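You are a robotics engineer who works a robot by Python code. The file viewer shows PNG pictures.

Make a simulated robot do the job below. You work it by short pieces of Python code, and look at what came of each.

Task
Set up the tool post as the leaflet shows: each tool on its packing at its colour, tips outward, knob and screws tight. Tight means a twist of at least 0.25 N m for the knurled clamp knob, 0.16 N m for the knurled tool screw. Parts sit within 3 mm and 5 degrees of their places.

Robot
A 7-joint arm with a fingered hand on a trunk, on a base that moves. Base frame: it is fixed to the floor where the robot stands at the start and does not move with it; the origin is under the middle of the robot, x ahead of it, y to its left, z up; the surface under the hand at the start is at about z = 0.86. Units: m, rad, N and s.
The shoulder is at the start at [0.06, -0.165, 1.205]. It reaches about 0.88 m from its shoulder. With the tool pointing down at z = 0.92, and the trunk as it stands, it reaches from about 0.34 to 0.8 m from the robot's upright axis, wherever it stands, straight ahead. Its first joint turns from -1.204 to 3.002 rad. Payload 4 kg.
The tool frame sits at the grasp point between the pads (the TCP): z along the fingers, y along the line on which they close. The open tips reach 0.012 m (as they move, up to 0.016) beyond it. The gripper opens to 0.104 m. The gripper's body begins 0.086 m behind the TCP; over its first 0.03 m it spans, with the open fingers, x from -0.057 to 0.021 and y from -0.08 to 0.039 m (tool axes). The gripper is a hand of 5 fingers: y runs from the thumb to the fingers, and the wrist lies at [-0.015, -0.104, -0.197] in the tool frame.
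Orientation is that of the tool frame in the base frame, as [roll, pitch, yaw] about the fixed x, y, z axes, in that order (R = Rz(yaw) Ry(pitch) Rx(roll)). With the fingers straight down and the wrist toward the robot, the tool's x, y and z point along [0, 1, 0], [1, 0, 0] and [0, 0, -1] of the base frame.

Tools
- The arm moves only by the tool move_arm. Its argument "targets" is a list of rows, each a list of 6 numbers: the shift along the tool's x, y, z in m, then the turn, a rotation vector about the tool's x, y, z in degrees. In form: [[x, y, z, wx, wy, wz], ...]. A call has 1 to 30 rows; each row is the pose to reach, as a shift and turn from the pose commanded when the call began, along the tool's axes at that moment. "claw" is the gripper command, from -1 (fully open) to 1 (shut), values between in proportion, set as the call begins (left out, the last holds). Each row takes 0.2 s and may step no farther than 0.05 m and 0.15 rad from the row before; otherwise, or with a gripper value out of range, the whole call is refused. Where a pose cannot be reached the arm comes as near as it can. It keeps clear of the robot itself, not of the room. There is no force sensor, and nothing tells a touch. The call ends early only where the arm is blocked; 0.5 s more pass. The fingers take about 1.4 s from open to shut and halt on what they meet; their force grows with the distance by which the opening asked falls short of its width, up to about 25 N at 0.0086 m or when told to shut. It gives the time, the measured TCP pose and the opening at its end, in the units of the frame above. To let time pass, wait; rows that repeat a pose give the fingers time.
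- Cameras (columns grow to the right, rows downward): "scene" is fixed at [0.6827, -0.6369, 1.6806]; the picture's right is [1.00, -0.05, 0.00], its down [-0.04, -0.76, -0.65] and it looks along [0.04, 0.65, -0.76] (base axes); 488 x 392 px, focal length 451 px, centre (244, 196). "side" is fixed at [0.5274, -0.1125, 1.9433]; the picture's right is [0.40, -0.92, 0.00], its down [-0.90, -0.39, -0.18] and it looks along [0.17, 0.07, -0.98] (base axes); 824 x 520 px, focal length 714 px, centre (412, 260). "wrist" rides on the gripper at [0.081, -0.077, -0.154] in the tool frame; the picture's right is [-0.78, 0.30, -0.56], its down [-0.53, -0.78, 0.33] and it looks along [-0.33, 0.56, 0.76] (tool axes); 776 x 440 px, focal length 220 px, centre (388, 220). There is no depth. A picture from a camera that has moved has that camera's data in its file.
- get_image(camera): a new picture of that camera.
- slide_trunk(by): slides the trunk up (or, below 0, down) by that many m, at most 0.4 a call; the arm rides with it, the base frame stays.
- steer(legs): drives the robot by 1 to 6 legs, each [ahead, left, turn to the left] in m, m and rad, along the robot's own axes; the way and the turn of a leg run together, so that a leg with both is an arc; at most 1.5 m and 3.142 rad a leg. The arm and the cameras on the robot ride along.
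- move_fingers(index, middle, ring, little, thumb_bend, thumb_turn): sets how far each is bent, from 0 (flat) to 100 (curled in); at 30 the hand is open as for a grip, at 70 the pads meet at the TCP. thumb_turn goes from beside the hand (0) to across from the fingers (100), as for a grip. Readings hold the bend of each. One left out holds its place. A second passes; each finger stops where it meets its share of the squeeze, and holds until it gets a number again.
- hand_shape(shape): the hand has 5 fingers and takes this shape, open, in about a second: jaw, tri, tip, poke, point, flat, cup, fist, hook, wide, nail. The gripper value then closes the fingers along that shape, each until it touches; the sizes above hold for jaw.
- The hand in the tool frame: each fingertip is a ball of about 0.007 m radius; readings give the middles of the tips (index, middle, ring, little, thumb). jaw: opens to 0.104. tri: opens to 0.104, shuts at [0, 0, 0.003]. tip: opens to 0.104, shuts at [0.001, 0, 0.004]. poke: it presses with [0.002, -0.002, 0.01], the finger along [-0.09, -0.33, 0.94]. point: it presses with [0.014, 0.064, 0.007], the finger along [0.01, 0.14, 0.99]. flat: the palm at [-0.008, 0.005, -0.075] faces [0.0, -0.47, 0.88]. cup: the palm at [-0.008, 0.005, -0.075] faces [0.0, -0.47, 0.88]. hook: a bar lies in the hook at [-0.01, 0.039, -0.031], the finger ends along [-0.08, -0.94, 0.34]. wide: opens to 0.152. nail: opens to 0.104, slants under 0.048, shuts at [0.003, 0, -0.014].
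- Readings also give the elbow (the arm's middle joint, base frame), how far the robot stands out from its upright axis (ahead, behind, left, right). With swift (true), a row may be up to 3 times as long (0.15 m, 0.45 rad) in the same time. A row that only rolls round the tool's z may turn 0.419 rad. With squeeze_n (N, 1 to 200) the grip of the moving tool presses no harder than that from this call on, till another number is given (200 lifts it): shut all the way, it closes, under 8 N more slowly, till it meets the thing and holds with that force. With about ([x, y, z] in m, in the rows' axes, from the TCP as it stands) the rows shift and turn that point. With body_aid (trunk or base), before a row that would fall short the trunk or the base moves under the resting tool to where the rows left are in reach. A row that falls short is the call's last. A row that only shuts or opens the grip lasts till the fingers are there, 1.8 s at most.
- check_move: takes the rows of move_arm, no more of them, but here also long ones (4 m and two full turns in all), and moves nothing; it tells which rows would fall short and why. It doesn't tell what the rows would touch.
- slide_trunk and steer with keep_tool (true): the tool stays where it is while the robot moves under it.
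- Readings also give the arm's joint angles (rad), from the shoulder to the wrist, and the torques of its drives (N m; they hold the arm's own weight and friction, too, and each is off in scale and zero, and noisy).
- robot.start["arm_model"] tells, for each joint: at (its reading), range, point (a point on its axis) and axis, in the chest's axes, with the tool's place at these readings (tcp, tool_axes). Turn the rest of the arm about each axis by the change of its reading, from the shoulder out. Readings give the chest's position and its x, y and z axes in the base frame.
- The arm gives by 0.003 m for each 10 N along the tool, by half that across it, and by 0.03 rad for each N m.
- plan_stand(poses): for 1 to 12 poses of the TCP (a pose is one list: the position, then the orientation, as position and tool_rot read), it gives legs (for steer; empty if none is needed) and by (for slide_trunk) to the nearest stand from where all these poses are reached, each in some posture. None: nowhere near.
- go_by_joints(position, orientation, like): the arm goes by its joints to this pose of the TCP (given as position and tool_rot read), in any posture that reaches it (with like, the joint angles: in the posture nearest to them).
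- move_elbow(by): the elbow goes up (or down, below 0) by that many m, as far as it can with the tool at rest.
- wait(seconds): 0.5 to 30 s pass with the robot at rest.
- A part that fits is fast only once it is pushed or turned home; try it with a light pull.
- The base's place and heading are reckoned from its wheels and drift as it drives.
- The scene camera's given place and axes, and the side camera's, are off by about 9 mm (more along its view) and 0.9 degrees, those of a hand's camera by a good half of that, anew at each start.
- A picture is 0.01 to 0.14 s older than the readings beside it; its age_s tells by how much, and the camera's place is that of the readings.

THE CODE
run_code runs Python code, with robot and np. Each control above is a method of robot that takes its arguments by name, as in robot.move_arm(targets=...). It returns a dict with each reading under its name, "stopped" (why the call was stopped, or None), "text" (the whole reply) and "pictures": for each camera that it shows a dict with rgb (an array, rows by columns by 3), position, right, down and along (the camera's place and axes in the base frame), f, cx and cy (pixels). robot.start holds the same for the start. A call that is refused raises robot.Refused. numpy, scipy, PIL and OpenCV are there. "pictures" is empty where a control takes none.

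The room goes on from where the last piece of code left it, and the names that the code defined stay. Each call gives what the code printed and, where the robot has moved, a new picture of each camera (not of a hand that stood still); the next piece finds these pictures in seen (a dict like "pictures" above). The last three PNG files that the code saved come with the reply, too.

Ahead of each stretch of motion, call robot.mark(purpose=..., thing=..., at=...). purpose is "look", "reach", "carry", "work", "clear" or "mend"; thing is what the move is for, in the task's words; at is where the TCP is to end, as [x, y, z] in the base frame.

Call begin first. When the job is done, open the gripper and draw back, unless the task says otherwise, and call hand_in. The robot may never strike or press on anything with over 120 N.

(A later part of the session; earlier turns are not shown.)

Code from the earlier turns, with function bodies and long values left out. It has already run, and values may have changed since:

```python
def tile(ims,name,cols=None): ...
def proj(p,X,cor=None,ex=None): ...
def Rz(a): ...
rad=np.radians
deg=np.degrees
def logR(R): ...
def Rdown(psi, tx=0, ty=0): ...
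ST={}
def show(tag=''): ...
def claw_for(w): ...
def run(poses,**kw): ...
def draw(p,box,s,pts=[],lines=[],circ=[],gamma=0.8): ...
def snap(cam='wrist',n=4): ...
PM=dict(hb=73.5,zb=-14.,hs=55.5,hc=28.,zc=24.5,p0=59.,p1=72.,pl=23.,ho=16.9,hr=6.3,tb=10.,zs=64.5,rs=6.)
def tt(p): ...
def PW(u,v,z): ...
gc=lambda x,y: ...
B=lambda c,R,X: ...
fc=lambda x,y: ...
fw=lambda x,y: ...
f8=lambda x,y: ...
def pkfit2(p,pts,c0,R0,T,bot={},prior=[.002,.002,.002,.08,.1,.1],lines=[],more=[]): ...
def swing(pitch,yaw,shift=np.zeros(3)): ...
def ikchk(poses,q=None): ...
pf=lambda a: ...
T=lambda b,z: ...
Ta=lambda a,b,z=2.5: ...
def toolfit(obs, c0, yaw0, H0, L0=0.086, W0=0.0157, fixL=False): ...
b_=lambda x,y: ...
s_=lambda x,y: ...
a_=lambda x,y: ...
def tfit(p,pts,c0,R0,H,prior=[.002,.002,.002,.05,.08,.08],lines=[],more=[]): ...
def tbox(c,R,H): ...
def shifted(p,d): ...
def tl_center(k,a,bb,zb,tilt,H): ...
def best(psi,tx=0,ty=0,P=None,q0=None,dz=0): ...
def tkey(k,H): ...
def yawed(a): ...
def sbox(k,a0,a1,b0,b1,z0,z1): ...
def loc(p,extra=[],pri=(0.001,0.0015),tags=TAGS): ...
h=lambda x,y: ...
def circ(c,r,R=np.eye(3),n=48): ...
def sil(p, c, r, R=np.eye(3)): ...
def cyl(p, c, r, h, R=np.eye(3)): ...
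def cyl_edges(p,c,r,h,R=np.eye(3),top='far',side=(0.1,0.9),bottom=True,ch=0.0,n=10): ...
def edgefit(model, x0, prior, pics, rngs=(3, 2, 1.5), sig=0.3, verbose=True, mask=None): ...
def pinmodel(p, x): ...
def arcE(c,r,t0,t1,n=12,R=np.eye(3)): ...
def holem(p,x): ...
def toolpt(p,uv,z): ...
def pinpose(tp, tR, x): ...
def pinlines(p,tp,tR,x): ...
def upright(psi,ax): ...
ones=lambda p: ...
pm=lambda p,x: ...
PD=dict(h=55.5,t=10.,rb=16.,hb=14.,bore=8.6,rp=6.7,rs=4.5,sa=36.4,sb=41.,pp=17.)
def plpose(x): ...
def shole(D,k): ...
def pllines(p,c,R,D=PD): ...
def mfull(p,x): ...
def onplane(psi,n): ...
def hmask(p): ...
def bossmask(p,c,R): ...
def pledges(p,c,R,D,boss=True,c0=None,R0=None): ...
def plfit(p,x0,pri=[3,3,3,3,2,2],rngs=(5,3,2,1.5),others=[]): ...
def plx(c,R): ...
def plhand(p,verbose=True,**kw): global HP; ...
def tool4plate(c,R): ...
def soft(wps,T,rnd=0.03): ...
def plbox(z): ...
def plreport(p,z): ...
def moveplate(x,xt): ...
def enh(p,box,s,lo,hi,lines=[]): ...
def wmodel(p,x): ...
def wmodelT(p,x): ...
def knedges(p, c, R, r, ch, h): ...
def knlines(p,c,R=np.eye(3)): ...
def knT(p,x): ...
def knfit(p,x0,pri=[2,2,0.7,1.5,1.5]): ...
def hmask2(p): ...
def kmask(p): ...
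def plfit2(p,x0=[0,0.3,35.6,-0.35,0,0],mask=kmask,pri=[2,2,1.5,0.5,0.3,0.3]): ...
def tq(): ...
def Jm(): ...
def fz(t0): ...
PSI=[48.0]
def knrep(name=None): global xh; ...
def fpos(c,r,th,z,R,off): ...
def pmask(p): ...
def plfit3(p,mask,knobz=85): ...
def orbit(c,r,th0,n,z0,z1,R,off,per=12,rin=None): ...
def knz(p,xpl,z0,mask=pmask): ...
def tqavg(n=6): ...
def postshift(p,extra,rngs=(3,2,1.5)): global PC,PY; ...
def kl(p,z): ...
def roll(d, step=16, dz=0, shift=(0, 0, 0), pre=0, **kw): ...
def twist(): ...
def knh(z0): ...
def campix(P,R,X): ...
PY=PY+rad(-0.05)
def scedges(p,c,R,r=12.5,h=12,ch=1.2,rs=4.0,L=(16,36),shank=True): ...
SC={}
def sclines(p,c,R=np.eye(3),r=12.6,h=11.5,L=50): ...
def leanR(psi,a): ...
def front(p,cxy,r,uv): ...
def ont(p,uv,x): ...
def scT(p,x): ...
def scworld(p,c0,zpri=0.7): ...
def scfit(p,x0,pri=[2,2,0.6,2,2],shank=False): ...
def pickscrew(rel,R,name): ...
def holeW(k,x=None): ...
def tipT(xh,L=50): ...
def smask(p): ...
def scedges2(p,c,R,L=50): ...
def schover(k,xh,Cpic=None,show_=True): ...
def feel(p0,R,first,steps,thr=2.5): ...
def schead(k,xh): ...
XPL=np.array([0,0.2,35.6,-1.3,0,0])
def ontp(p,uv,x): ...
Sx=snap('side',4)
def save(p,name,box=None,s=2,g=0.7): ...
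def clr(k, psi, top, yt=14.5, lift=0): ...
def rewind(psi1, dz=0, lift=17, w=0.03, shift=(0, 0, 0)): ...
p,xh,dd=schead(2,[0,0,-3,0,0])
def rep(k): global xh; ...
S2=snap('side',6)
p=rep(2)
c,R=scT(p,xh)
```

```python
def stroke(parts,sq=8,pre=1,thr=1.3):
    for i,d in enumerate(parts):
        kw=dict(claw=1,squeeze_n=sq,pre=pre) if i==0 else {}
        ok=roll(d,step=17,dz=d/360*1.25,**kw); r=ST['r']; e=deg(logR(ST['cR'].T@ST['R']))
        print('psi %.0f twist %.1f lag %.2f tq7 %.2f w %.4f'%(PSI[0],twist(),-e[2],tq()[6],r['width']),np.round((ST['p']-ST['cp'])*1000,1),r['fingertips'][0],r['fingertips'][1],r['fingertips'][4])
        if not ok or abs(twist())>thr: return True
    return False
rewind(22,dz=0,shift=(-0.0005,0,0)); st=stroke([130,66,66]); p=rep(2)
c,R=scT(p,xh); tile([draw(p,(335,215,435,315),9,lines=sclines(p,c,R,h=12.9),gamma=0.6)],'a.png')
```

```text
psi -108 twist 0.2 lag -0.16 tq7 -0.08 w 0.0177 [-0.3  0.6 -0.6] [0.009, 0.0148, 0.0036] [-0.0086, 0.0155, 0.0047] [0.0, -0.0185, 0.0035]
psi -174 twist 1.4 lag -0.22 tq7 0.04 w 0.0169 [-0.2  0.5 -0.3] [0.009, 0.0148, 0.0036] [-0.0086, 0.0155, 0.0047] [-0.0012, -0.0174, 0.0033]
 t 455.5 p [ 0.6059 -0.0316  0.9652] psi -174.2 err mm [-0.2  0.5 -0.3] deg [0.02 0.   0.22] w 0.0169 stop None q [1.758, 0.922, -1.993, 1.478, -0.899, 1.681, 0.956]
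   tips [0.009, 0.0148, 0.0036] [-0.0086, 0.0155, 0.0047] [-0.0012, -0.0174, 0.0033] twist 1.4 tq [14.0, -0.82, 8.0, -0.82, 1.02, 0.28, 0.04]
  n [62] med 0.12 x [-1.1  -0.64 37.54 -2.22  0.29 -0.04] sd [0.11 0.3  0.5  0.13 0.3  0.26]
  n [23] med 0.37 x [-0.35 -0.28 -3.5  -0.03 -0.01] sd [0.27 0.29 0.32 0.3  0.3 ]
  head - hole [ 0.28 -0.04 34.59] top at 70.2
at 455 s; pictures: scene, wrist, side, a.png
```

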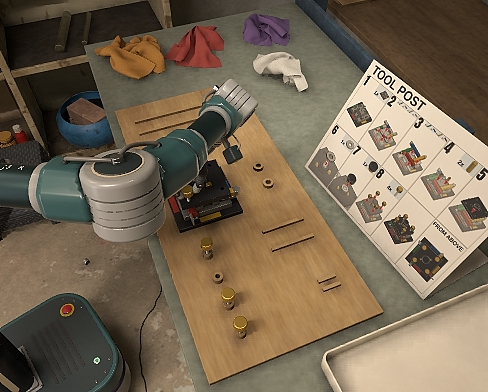

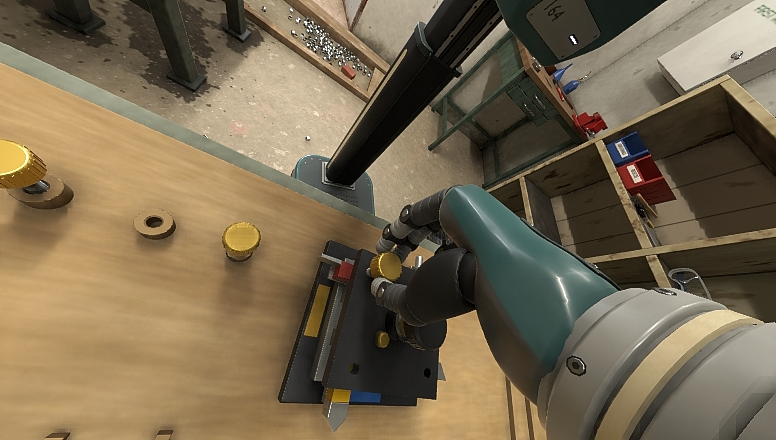

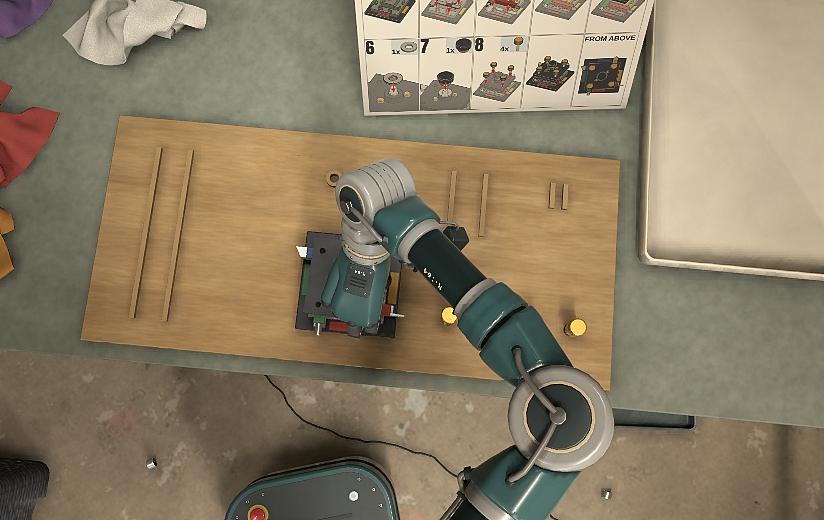

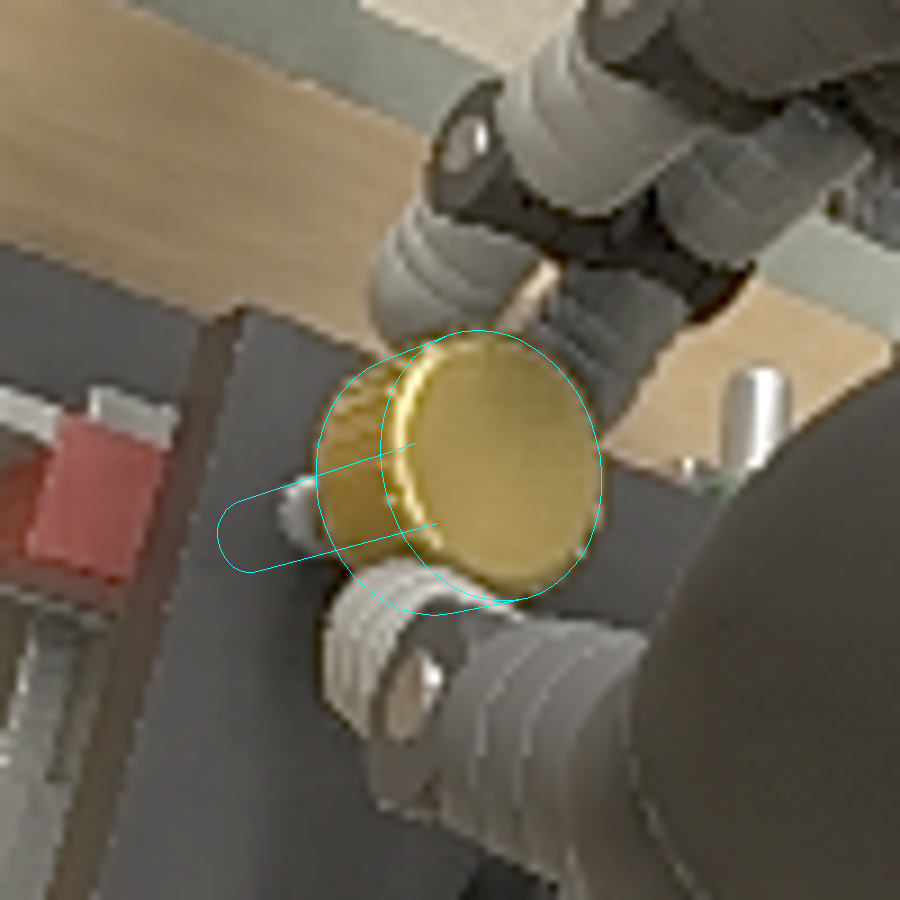

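```python
st=stroke([22,22,22],pre=0,thr=2.0); p=rep(2); print(ST['r']['bend'])
```

```text
psi -196 twist 0.2 lag -0.11 tq7 0.03 w 0.0169 [ 0.   0.6 -0.3] [0.009, 0.0148, 0.0036] [-0.0086, 0.0155, 0.0047] [0.0, -0.0178, 0.0023]
psi -218 twist -0.4 lag -0.06 tq7 -0.02 w 0.0178 [-0.1  0.5 -0.4] [0.0078, 0.015, 0.0044] [-0.0086, 0.0155, 0.0047] [0.0, -0.0178, 0.0023]
psi -240 twist -0.4 lag -0.11 tq7 0.09 w 0.0183 [-0.2  0.5 -0.5] [0.0078, 0.015, 0.0044] [-0.0086, 0.0155, 0.0047] [0.0, -0.0178, 0.0023]
 t 458.4 p [ 0.6059 -0.0316  0.9647] psi 119.9 err mm [-0.2  0.5 -0.5] deg [0.03 0.06 0.11] w 0.0183 stop None q [1.812, 1.26, -2.014, 1.754, -0.911, 1.075, 1.874]
   tips [0.0078, 0.015, 0.0044] [-0.0086, 0.0155, 0.0047] [0.0, -0.0178, 0.0023] twist -0.4 tq [10.21, -0.55, 8.38, -0.23, 0.96, -0.26, 0.09]
  n [38] med 0.07 x [-0.41  0.09 36.63 -1.75 -0.02  0.02] sd [0.22 0.3  0.63 0.17 0.26 0.25]
  n [22] med 0.38 x [-0.33  0.43 -3.63  0.   -0.04] sd [0.28 0.36 0.38 0.3  0.31]
  head - hole [-0.25  0.58 34.49] top at 70.1
[64.0, 64.0, 100.0, 100.0, 62.0, 100.0]
at 458 s; pictures: scene, wrist, side
```

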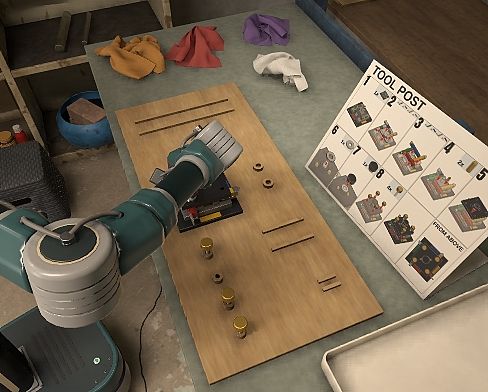

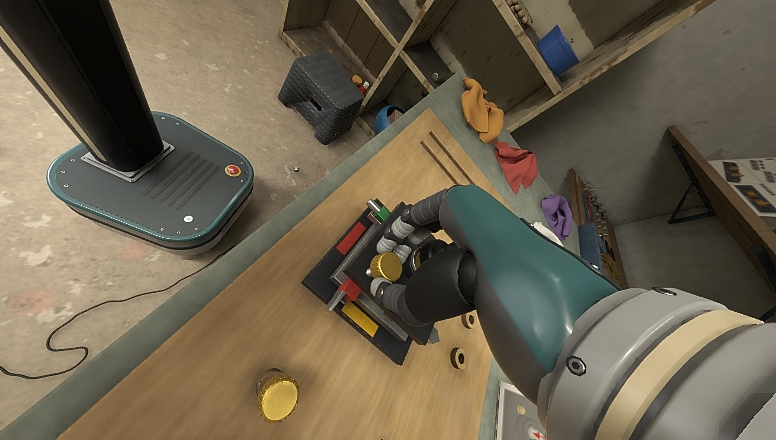

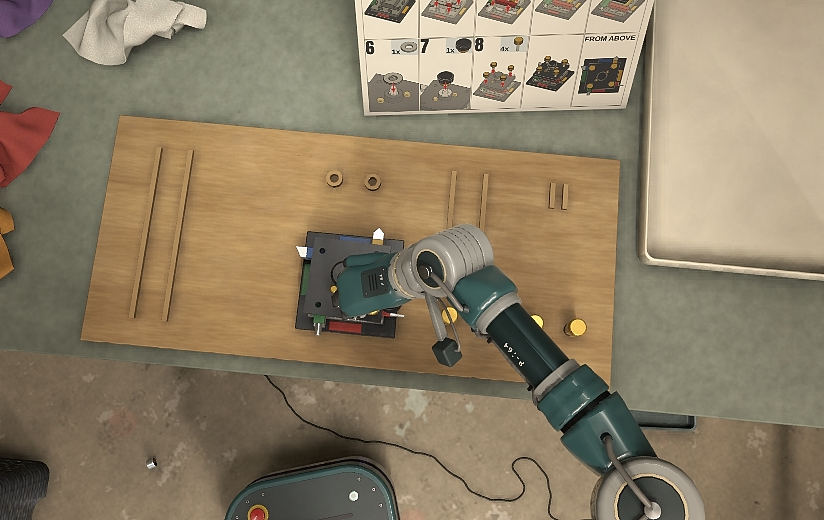

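```python
rewind(22,dz=0); st=stroke([44]*5+[42],thr=2.0); p=rep(2)
c,R=scT(p,xh); tile([draw(p,(335,215,435,315),9,lines=sclines(p,c,R,h=12.9),gamma=0.6)],'a.png')
```

```text
psi -22 twist 3.4 lag 0.13 tq7 0.12 w 0.0167 [ 0.2 -0.4  0.3] [0.0086, 0.0143, 0.0035] [-0.0092, 0.0148, 0.0039] [-0.0037, -0.017, 0.0029]
 t 465.2 p [ 0.6063 -0.0325  0.9654] psi -21.9 err mm [ 0.2 -0.4  0.3] deg [ 0.26  0.23 -0.13] w 0.0167 stop None q [1.838, 1.047, -2.039, 2.222, -2.154, 1.658, -0.977]
   tips [0.0086, 0.0143, 0.0035] [-0.0092, 0.0148, 0.0039] [-0.0037, -0.017, 0.0029] twist 3.4 tq [10.36, -0.35, 7.25, -0.68, -0.16, 0.38, 0.12]
  n [56] med 0.12 x [-0.59 -0.08 37.07 -2.19 -0.09  0.03] sd [0.1  0.14 0.33 0.12 0.21 0.28]
  n [24] med 0.25 x [-0.6  -0.03 -3.76 -0.03 -0.01] sd [0.27 0.29 0.38 0.3  0.3 ]
  head - hole [ 0.29 -0.02 34.55] top at 70.2
at 465 s; pictures: scene, wrist, side, a.png
```

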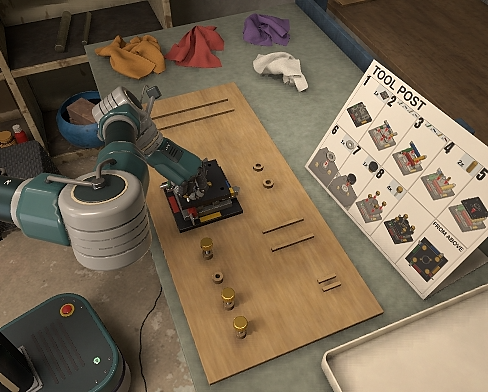

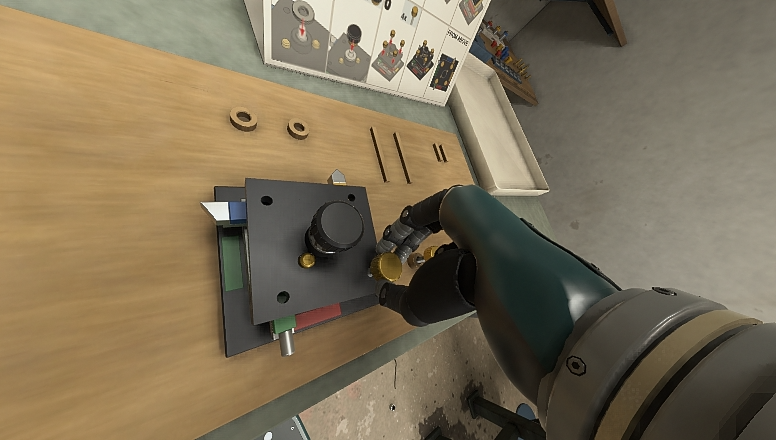

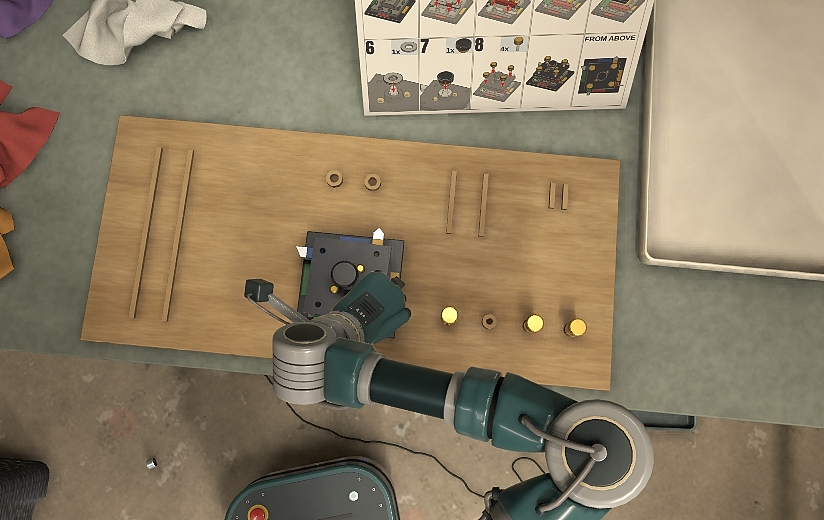

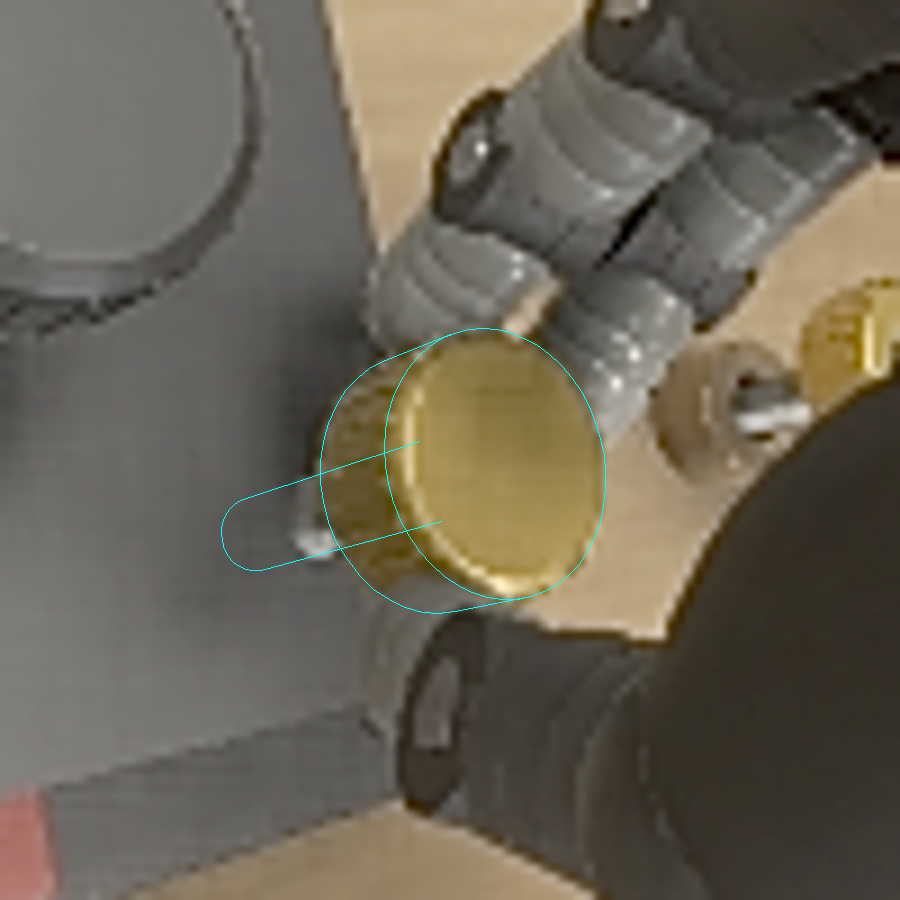

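```python
def rd(n=8):
    T=[];
    for i in range(n):
        r=robot.get_image(camera='scene'); T.append(r['joint torques'][6]) if 'joint torques' in r else None
    return T
print(rd())
```

```text
[]
at 465 s; pictures: none, as the robot has not moved
```

```python
def tstep(d,**kw):
    ok=roll(d,step=8,**kw); r=ST['r']; e=deg(logR(ST['cR'].T@ST['R']))
    print('psi %.0f twist %.1f lag %.2f tq7 %.2f w %.4f'%(PSI[0],twist(),-e[2],tq()[6],r['width']),np.round((ST['p']-ST['cp'])*1000,1),r['fingertips'][0],r['fingertips'][1],r['fingertips'][4]); return -e[2],tq()[6]
tstep(8,pre=1,claw=1,squeeze_n=25); tstep(8)
p=snap('wrist',4); tile([draw(p,(335,215,435,315),9,gamma=0.6)],'a.png')
```

```text
psi -30 twist 5.1 lag 0.28 tq7 0.22 w 0.0136 [ 0.  -0.4  0.2] [0.0086, 0.0135, 0.004] [-0.0088, 0.0137, 0.0041] [-0.0052, -0.0168, 0.0013]
psi -38 twist 3.5 lag 0.43 tq7 0.27 w 0.0128 [-0.3  0.   0.2] [0.0086, 0.0135, 0.004] [-0.0088, 0.0137, 0.0041] [-0.0036, -0.0159, 0.0022]
at 467 s; pictures: scene, wrist, side, a.png
```

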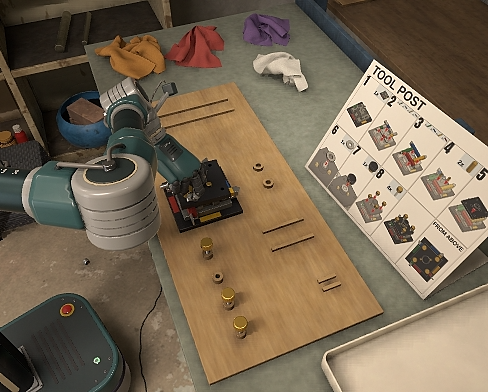

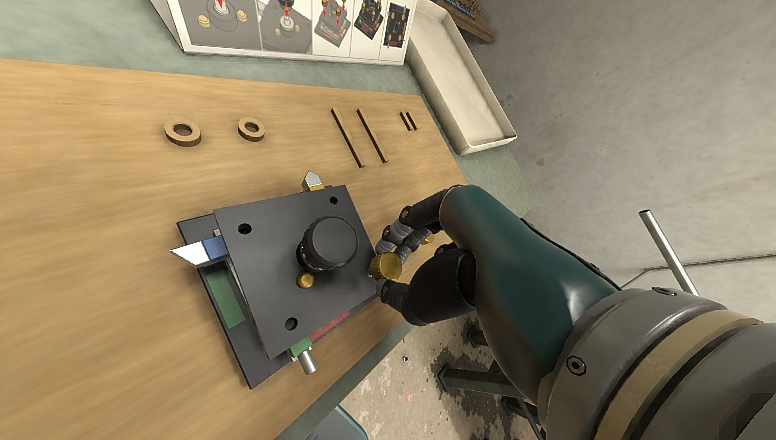

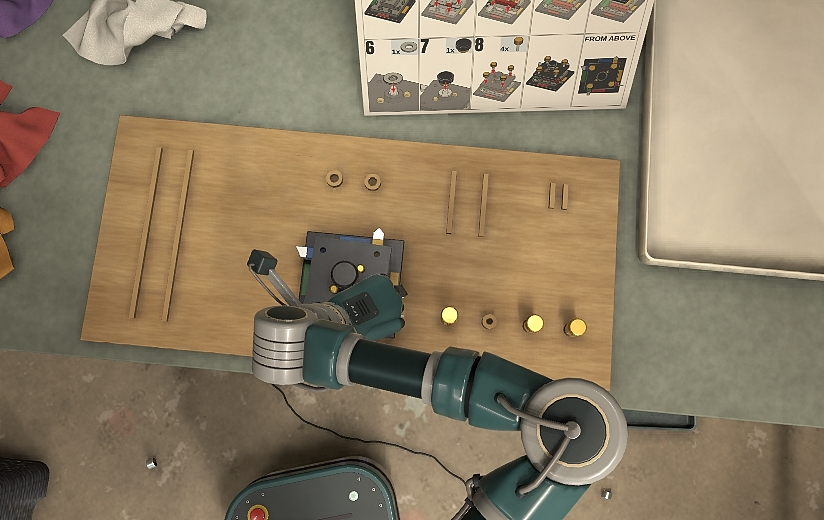

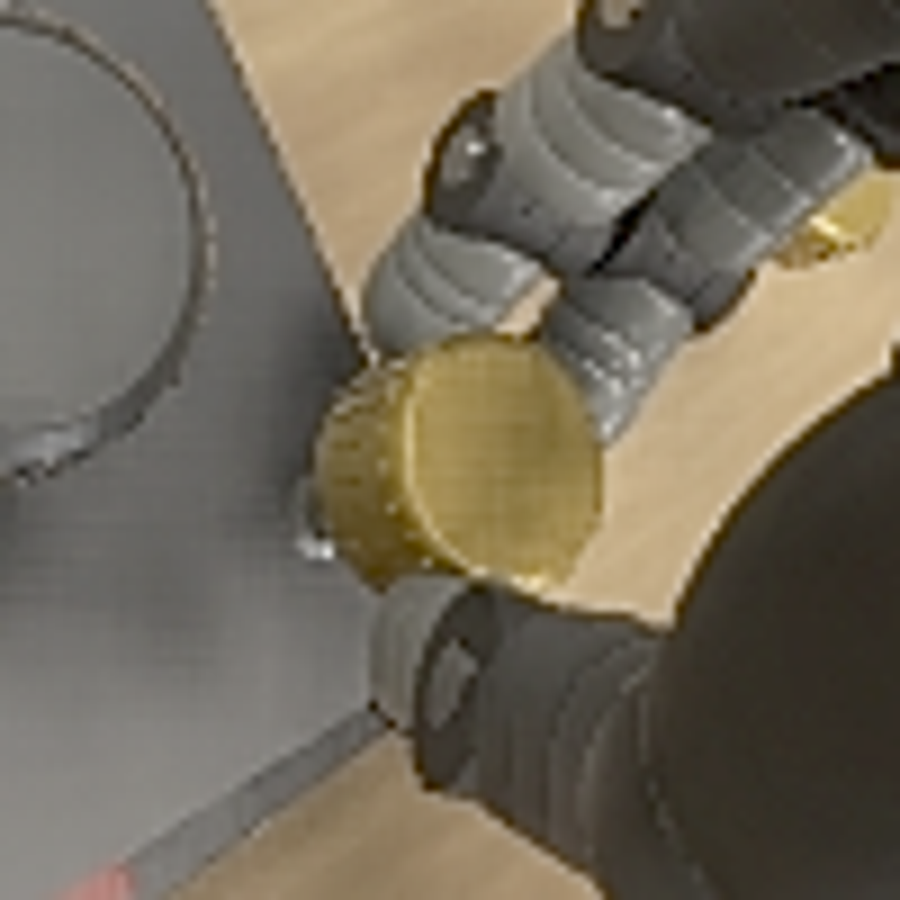

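```python
tstep(8)
S2=snap('side',6); postshift(S2,plbox(36))
xs=edgefit(lambda p,x:pledges(p,*plpose(x),PD,boss=False,c0=plpose(XPL)[0],R0=plpose(XPL)[1]),XPL,[1,1,0.01,1,0.01,0.01],[S2],rngs=(2,1.5))
uv=proj(S2,PW(0,0,35)).astype(int); tile([draw(S2,(uv[0]-70,uv[1]-65,uv[0]+70,uv[1]+65),7,lines=pllines(S2,*plpose(xs),PD) if False else [],gamma=0.6)],'a.png')
```

```text
psi -46 twist 3.5 lag 0.75 tq7 0.28 w 0.0129 [-1.3  0.4 -0.6] [0.0086, 0.0135, 0.004] [-0.0088, 0.0137, 0.0041] [-0.0036, -0.0159, 0.0022]
109 [0.05 0.05 0.04] med 0.24704823383895638
  n [85] med 0.30 x [ 0.04  0.04 35.6  -2.92  0.   -0.  ] sd [0.18 0.18 0.01 0.23 0.01 0.01]
at 468 s; pictures: scene, wrist, side, a.png
```

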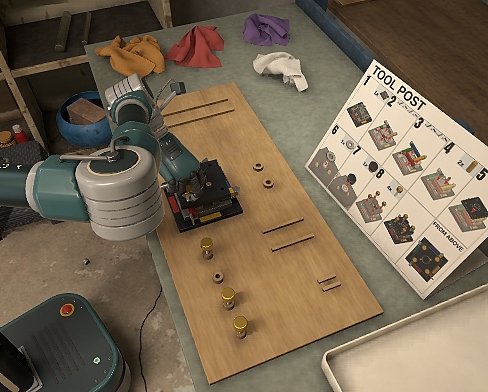

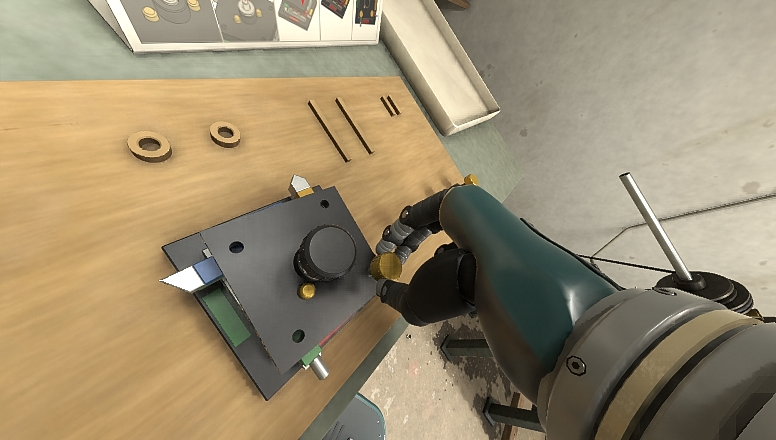

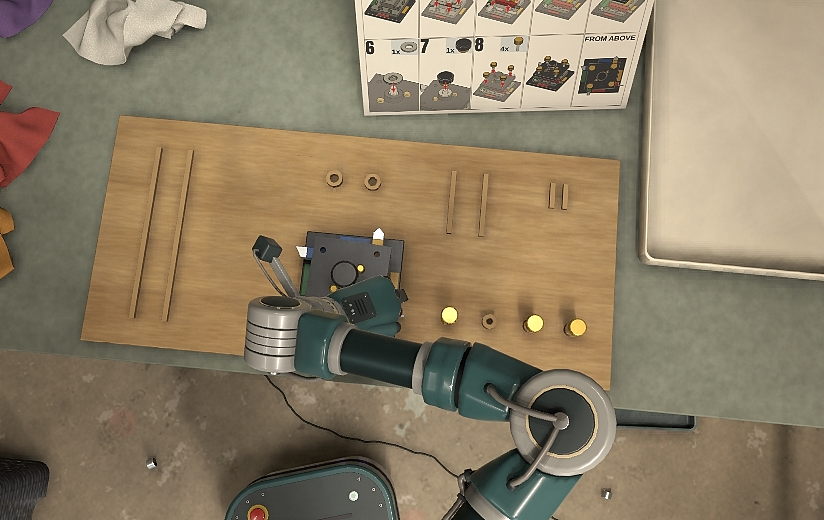

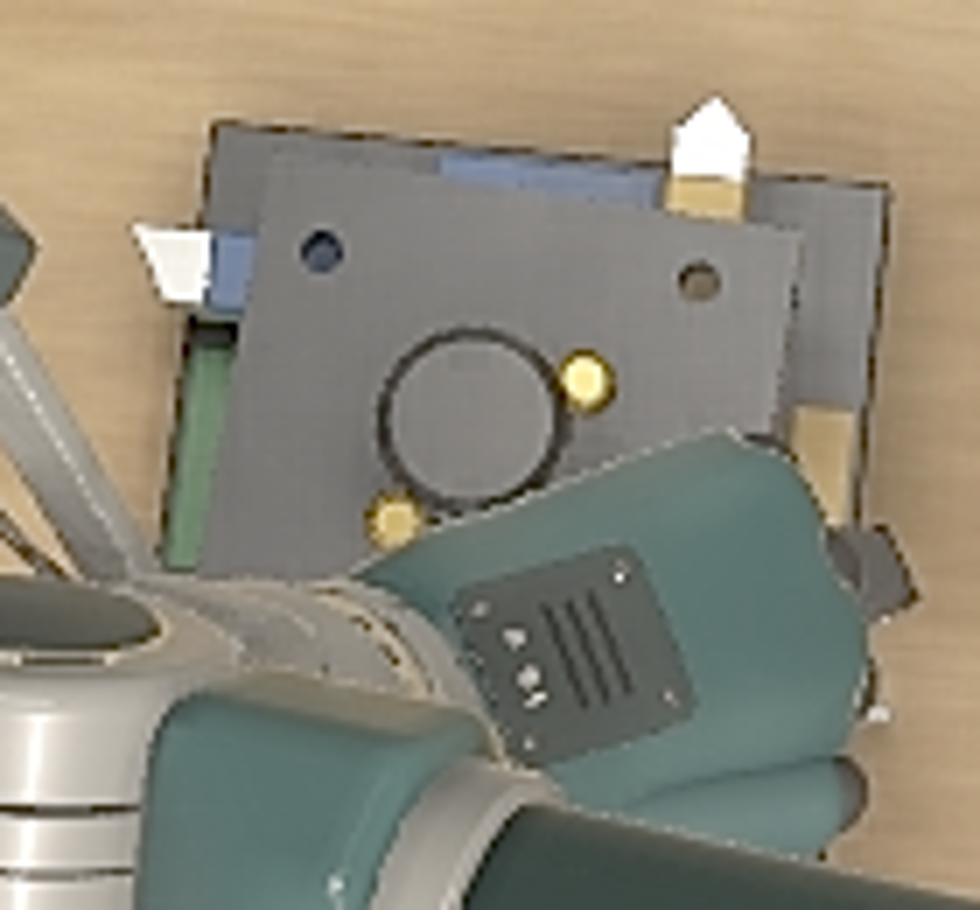

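```python
print(PD, PM)
W=snap('wrist',6); print(loc(W,plbox(36)))
xw=plfit2(W,x0=[0,0,35.6,-2.9,0,0],mask=smask,pri=[2,2,1.5,2,0.3,0.3])
Cp=snap('scene',8)
xs=edgefit(lambda p,x:pledges(p,*plpose(x),PD,boss=False,c0=plpose(xs)[0],R0=plpose(xs)[1]),xs,[1,1,0.01,2,0.01,0.01],[S2],rngs=(2,1.5))
tile([draw(W,(150,160,420,410),4,lines=pllines(W,*plpose(xw)),gamma=0.5)],'a.png')
tile([draw(S2,(uv[0]-70,uv[1]-65,uv[0]+70,uv[1]+65),7,lines=pllines(S2,*plpose(xs)),gamma=0.6)],'b.png')
```

```text
{'h': 55.6, 't': 11.5, 'rb': 15.8, 'hb': 13.7, 'bore': 8.4, 'rp': 6.2, 'rs': 4.1, 'sa': 36.2, 'sb': 41.7, 'pp': 17.0} {'hb': 74.44, 'zb': -14.15, 'hs': 55.48, 'hc': 27.83, 'zc': 23.93, 'p0': 57.97, 'p1': 71.25, 'pl': 23.61, 'ho': 17.01, 'hr': 6.26, 'tb': 10.0, 'zs': 64.5, 'rs': 6.0}
  locate n 81 med 0.09 ex [ 0.  -0.1 -0.8 -0.6  0.2  0.9]
true [ 0.6053 -0.0309  0.9654] psi -45.24 true-cmd mm [-0.8  1.3  0.3] deg [-0.06 -0.12 -0.76]
(array([ 0.6053, -0.0309,  0.9654]), array([[ 0.7101,  0.7041, -0.0008],
       [ 0.7041, -0.7101, -0.0023],
       [-0.0022,  0.0011, -1.    ]]))
  n [64] med 0.15 x [ 0.19  0.27 36.68 -3.15 -0.04 -0.01] sd [0.1  0.13 0.27 0.12 0.22 0.26]
  n [85] med 0.31 x [ 0.05  0.04 35.6  -2.94  0.   -0.  ] sd [0.18 0.18 0.01 0.22 0.01 0.01]
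at 468 s; pictures: a.png, b.png
```

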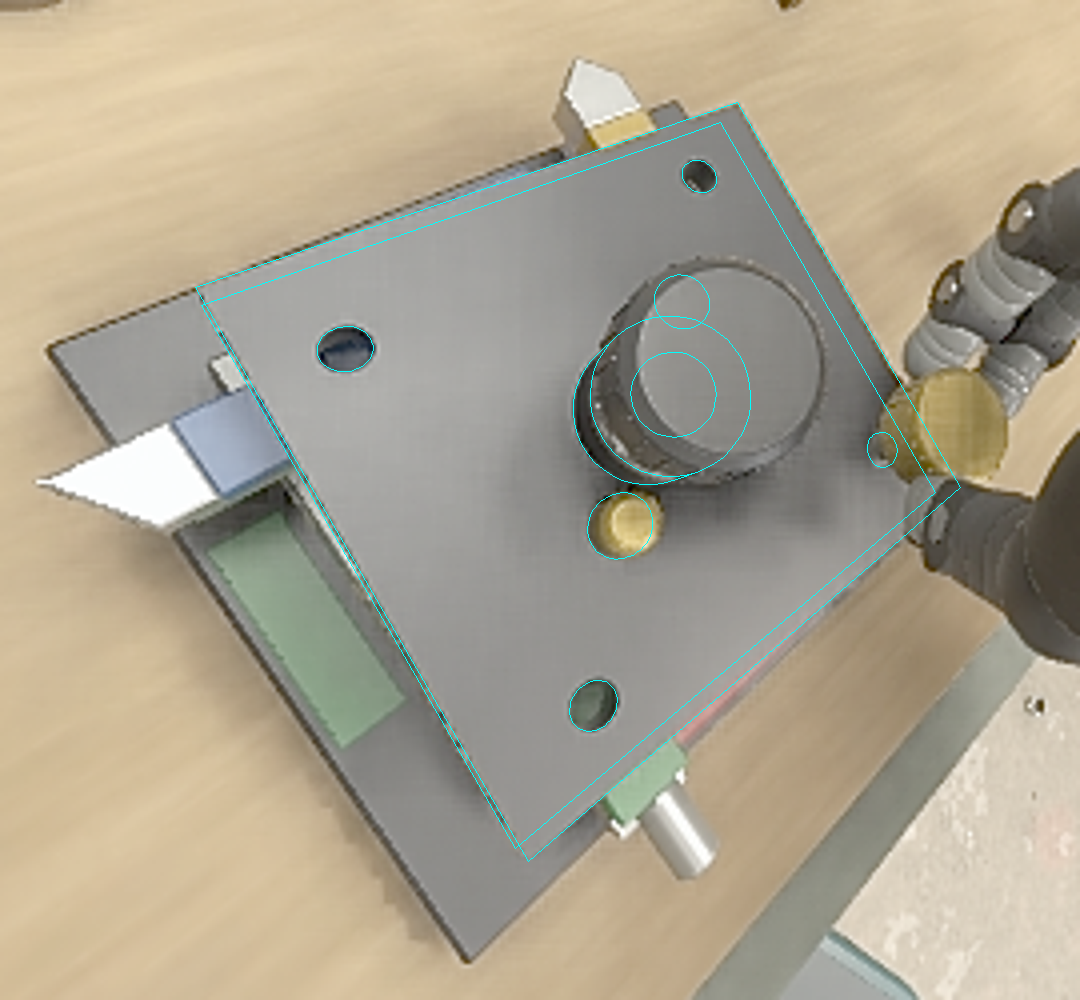

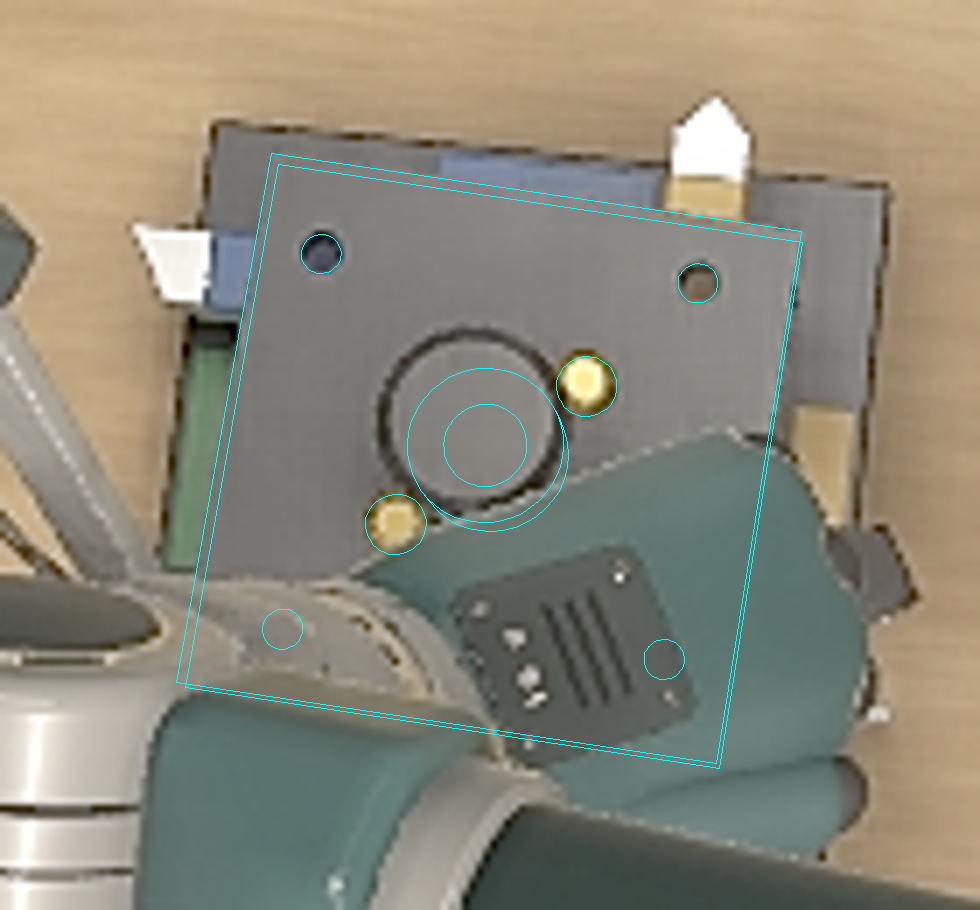

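```python
def plyaw(x0=None):
    global S2
    S2=snap('side',6); x=np.array([0,0,35.6,-1.5,0,0.]) if x0 is None else np.array(x0,float)
    for i in range(2):
        c0,R0=plpose(x); x=edgefit(lambda p,y:pledges(p,*plpose(y),PD,boss=False,c0=c0,R0=R0),x,[1,1,0.01,2,0.01,0.01],[S2],rngs=(2,1.5))
    return x
def tang(k):
    h=shole(PD,k); t=Rz(PY)@np.array([-h[1],h[0],0]); return t/np.linalg.norm(t)
g=ST['cp']+tang(2)*0.0030; R=ST['cR']@Rz(rad(-6))
robot.mark(purpose='mend',thing='top plate',at=[float(v) for v in g])
run([(ST['cp']+tang(2)*0.0015,ST['cR']@Rz(rad(-3))),(g,R)]); PSI[0]+=6; show(); print(twist(),tq())
xs=plyaw(); postshift(S2,plbox(36))
W=snap('wrist',6); loc(W,plbox(36)); xw=plfit2(W,x0=[0,0,35.6,xs[3],0,0],mask=smask,pri=[2,2,1.5,2,0.3,0.3])
```

```text
t 468.5 p [ 0.6063 -0.0301  0.966 ] psi -39.5 err mm [-2.5  3.3  0.9] deg [ 0.15 -0.12 -0.48] w 0.0128 stop None q [1.803, 0.956, -2.004, 2.121, -2.005, 1.787, -0.719]
1.1999999999999995 [12.73  0.08  8.05 -2.01 -1.23  0.85  0.37]
  n [90] med 0.41 x [ 0.5  -0.26 35.6  -2.08  0.   -0.  ] sd [0.18 0.19 0.01 0.23 0.01 0.01]
  n [90] med 0.36 x [ 0.58 -0.26 35.6  -2.07  0.   -0.  ] sd [0.17 0.19 0.01 0.23 0.01 0.01]
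112 [ 0.13  0.24 -0.09] med 0.25043917418308165
  locate n 102 med 0.13 ex [-1.4  0.1 -0.2  0.1 -0.4 -0.2]
true [ 0.6067 -0.0324  0.9655] psi -39.49 true-cmd mm [-2.1  1.   0.4] deg [ 0.08 -0.23 -0.51]
  n [63] med 0.14 x [ 0.56 -0.11 36.64 -1.91  0.01  0.01] sd [0.09 0.14 0.25 0.11 0.2  0.26]
at 468 s; pictures: scene, wrist, side
```

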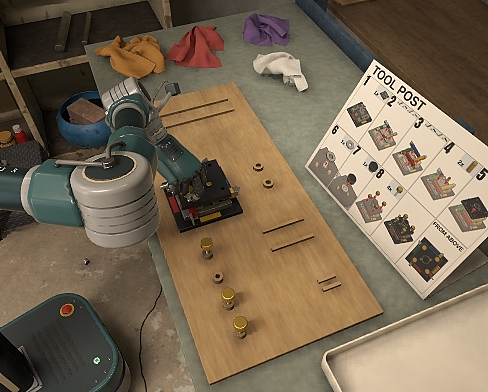

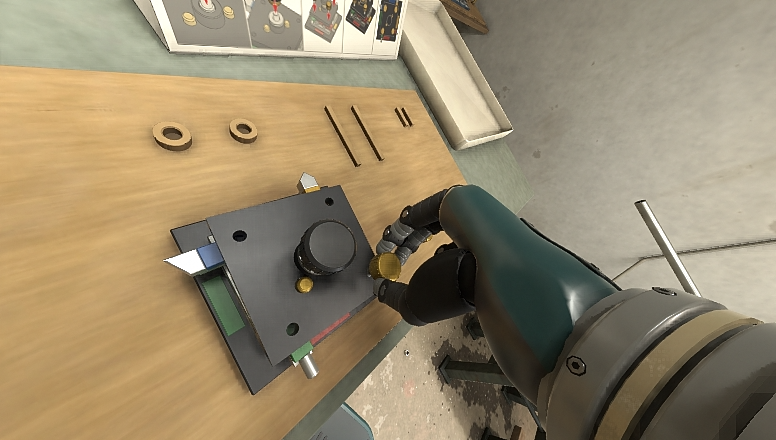

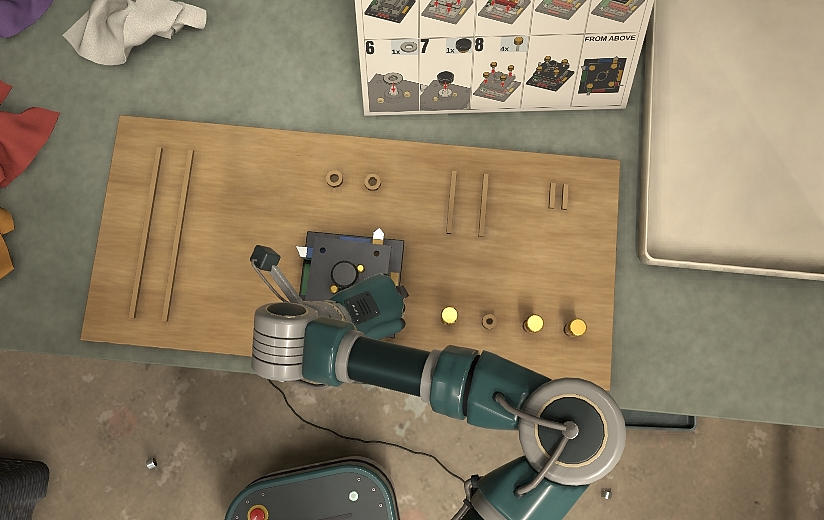

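```python
g=ST['cp']+tang(2)*0.0020; R=ST['cR']@Rz(rad(-1.5))
robot.mark(purpose='mend',thing='top plate',at=[float(v) for v in g])
run([(ST['cp']+tang(2)*0.001,ST['cR']@Rz(rad(-0.75))),(g,R)]); PSI[0]+=1.5; show(); print(twist(),tq())
xs=plyaw(); postshift(S2,plbox(36))
W=snap('wrist',6); loc(W,plbox(36)); xw=plfit2(W,x0=[0,0,35.6,xs[3],0,0],mask=smask,pri=[2,2,1.5,2,0.3,0.3])
```

```text
t 469.4 p [ 0.6077 -0.0349  0.9642] psi -38.2 err mm [-2.9 -0.7 -0.9] deg [ 0.26 -0.23 -0.29] w 0.0122 stop None q [1.805, 0.967, -2.005, 2.126, -2.018, 1.777, -0.747]
1.2999999999999998 [12.51  0.09  7.11 -2.48 -1.57  0.83  0.55]
  n [88] med 0.33 x [ 0.89 -0.02 35.6  -0.57 -0.    0.  ] sd [0.17 0.18 0.01 0.23 0.01 0.01]
  n [89] med 0.30 x [ 0.97 -0.08 35.6  -0.5  -0.    0.  ] sd [0.16 0.18 0.01 0.22 0.01 0.01]
110 [ 0.07  0.24 -0.05] med 0.23205866426270738
  locate n 89 med 0.07 ex [-0.4  0.7 -0.9 -0.4 -0.3  0.2]
true [ 0.6072 -0.0341  0.9657] psi -38.13 true-cmd mm [-3.5  0.1  0.6] deg [ 0.15 -0.28 -0.37]
  n [64] med 0.13 x [ 0.58  0.09 36.86 -0.4  -0.   -0.04] sd [0.09 0.13 0.26 0.12 0.2  0.26]
at 469 s; pictures: scene, wrist, side
```

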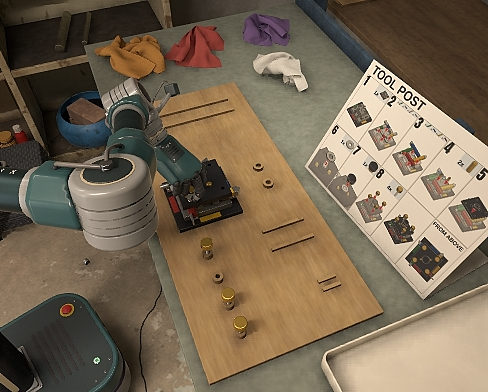

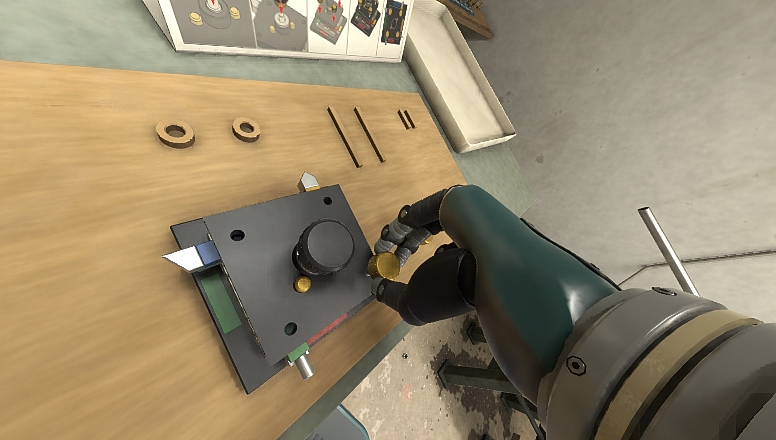

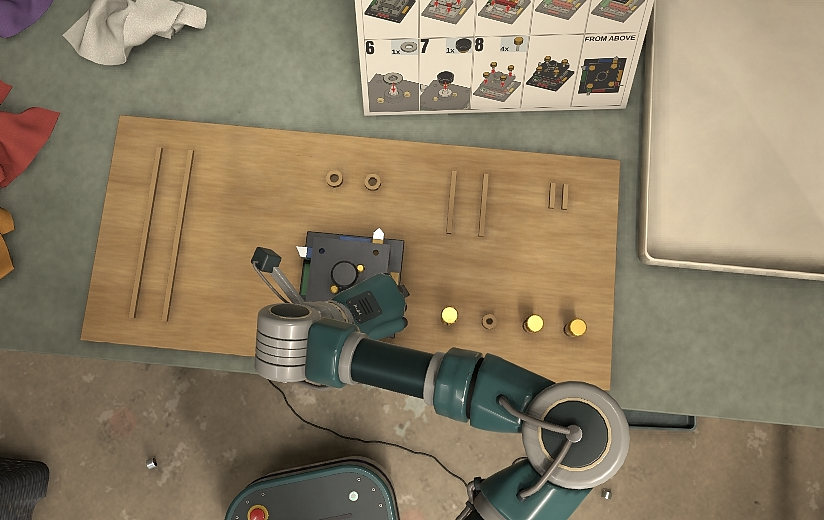

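```python
g0=ST['cp']-tang(2)*0.0027; R0=ST['cR'].copy()
robot.mark(purpose='clear',thing='first tool screw',at=[float(v) for v in g0+[0,0,0.02]])
run([(g0,R0),(g0,R0)],claw=claw_for(0.036),squeeze_n=14)
R=Rdown(-45); hv=SC[1]+[0,0,0.017]
robot.mark(purpose='reach',thing='second tool screw',at=[float(v) for v in SC[1]-[0,0,0.003]])
run(soft([(g0+[0,0,0.028],R0),(np.r_[hv[:2]+[-0.008,0.02],g0[2]+0.022],R),(hv,R)],10,rnd=0.015)); show(); PSI[0]=-45
W=snap('wrist',6); c,rel=scworld(W,SC[1]); print(c)
xs=plyaw(); postshift(S2,plbox(36))
tile([draw(W,(315,215,435,335),8,lines=sclines(W,c,np.eye(3),h=12.9) if False else cyl(W,c,0.0125,0.0129,np.eye(3)),gamma=0.6),draw(S2,(uv[0]-70,uv[1]-65,uv[0]+70,uv[1]+72),7,lines=[],gamma=0.6)],'a.png')
```

```text
t 473.0 p [ 0.639  -0.1372  0.9406] psi -45.1 err mm [ 0.1 -0.2  0.4] deg [ 0.03 -0.23  0.14] w 0.0373 stop None q [1.838, 1.25, -2.108, 2.136, -2.149, 1.712, -0.859]
  n [29] med 0.38 x [ 640.01 -137.43  922.87] sd [0.22 0.58 0.82]
  head top in tool [-0.5  0.9 17.1]
[ 0.64   -0.1374  0.9229]
  n [108] med 0.25 x [ 0.68 -0.13 35.6  -0.31  0.   -0.  ] sd [0.14 0.14 0.01 0.17 0.01 0.01]
  n [108] med 0.27 x [ 0.71 -0.13 35.6  -0.31 -0.   -0.  ] sd [0.15 0.14 0.01 0.17 0.01 0.01]
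124 [ 0.02  0.07 -0.04] med 0.23739930162235912
at 473 s; pictures: scene, wrist, side, a.png
```

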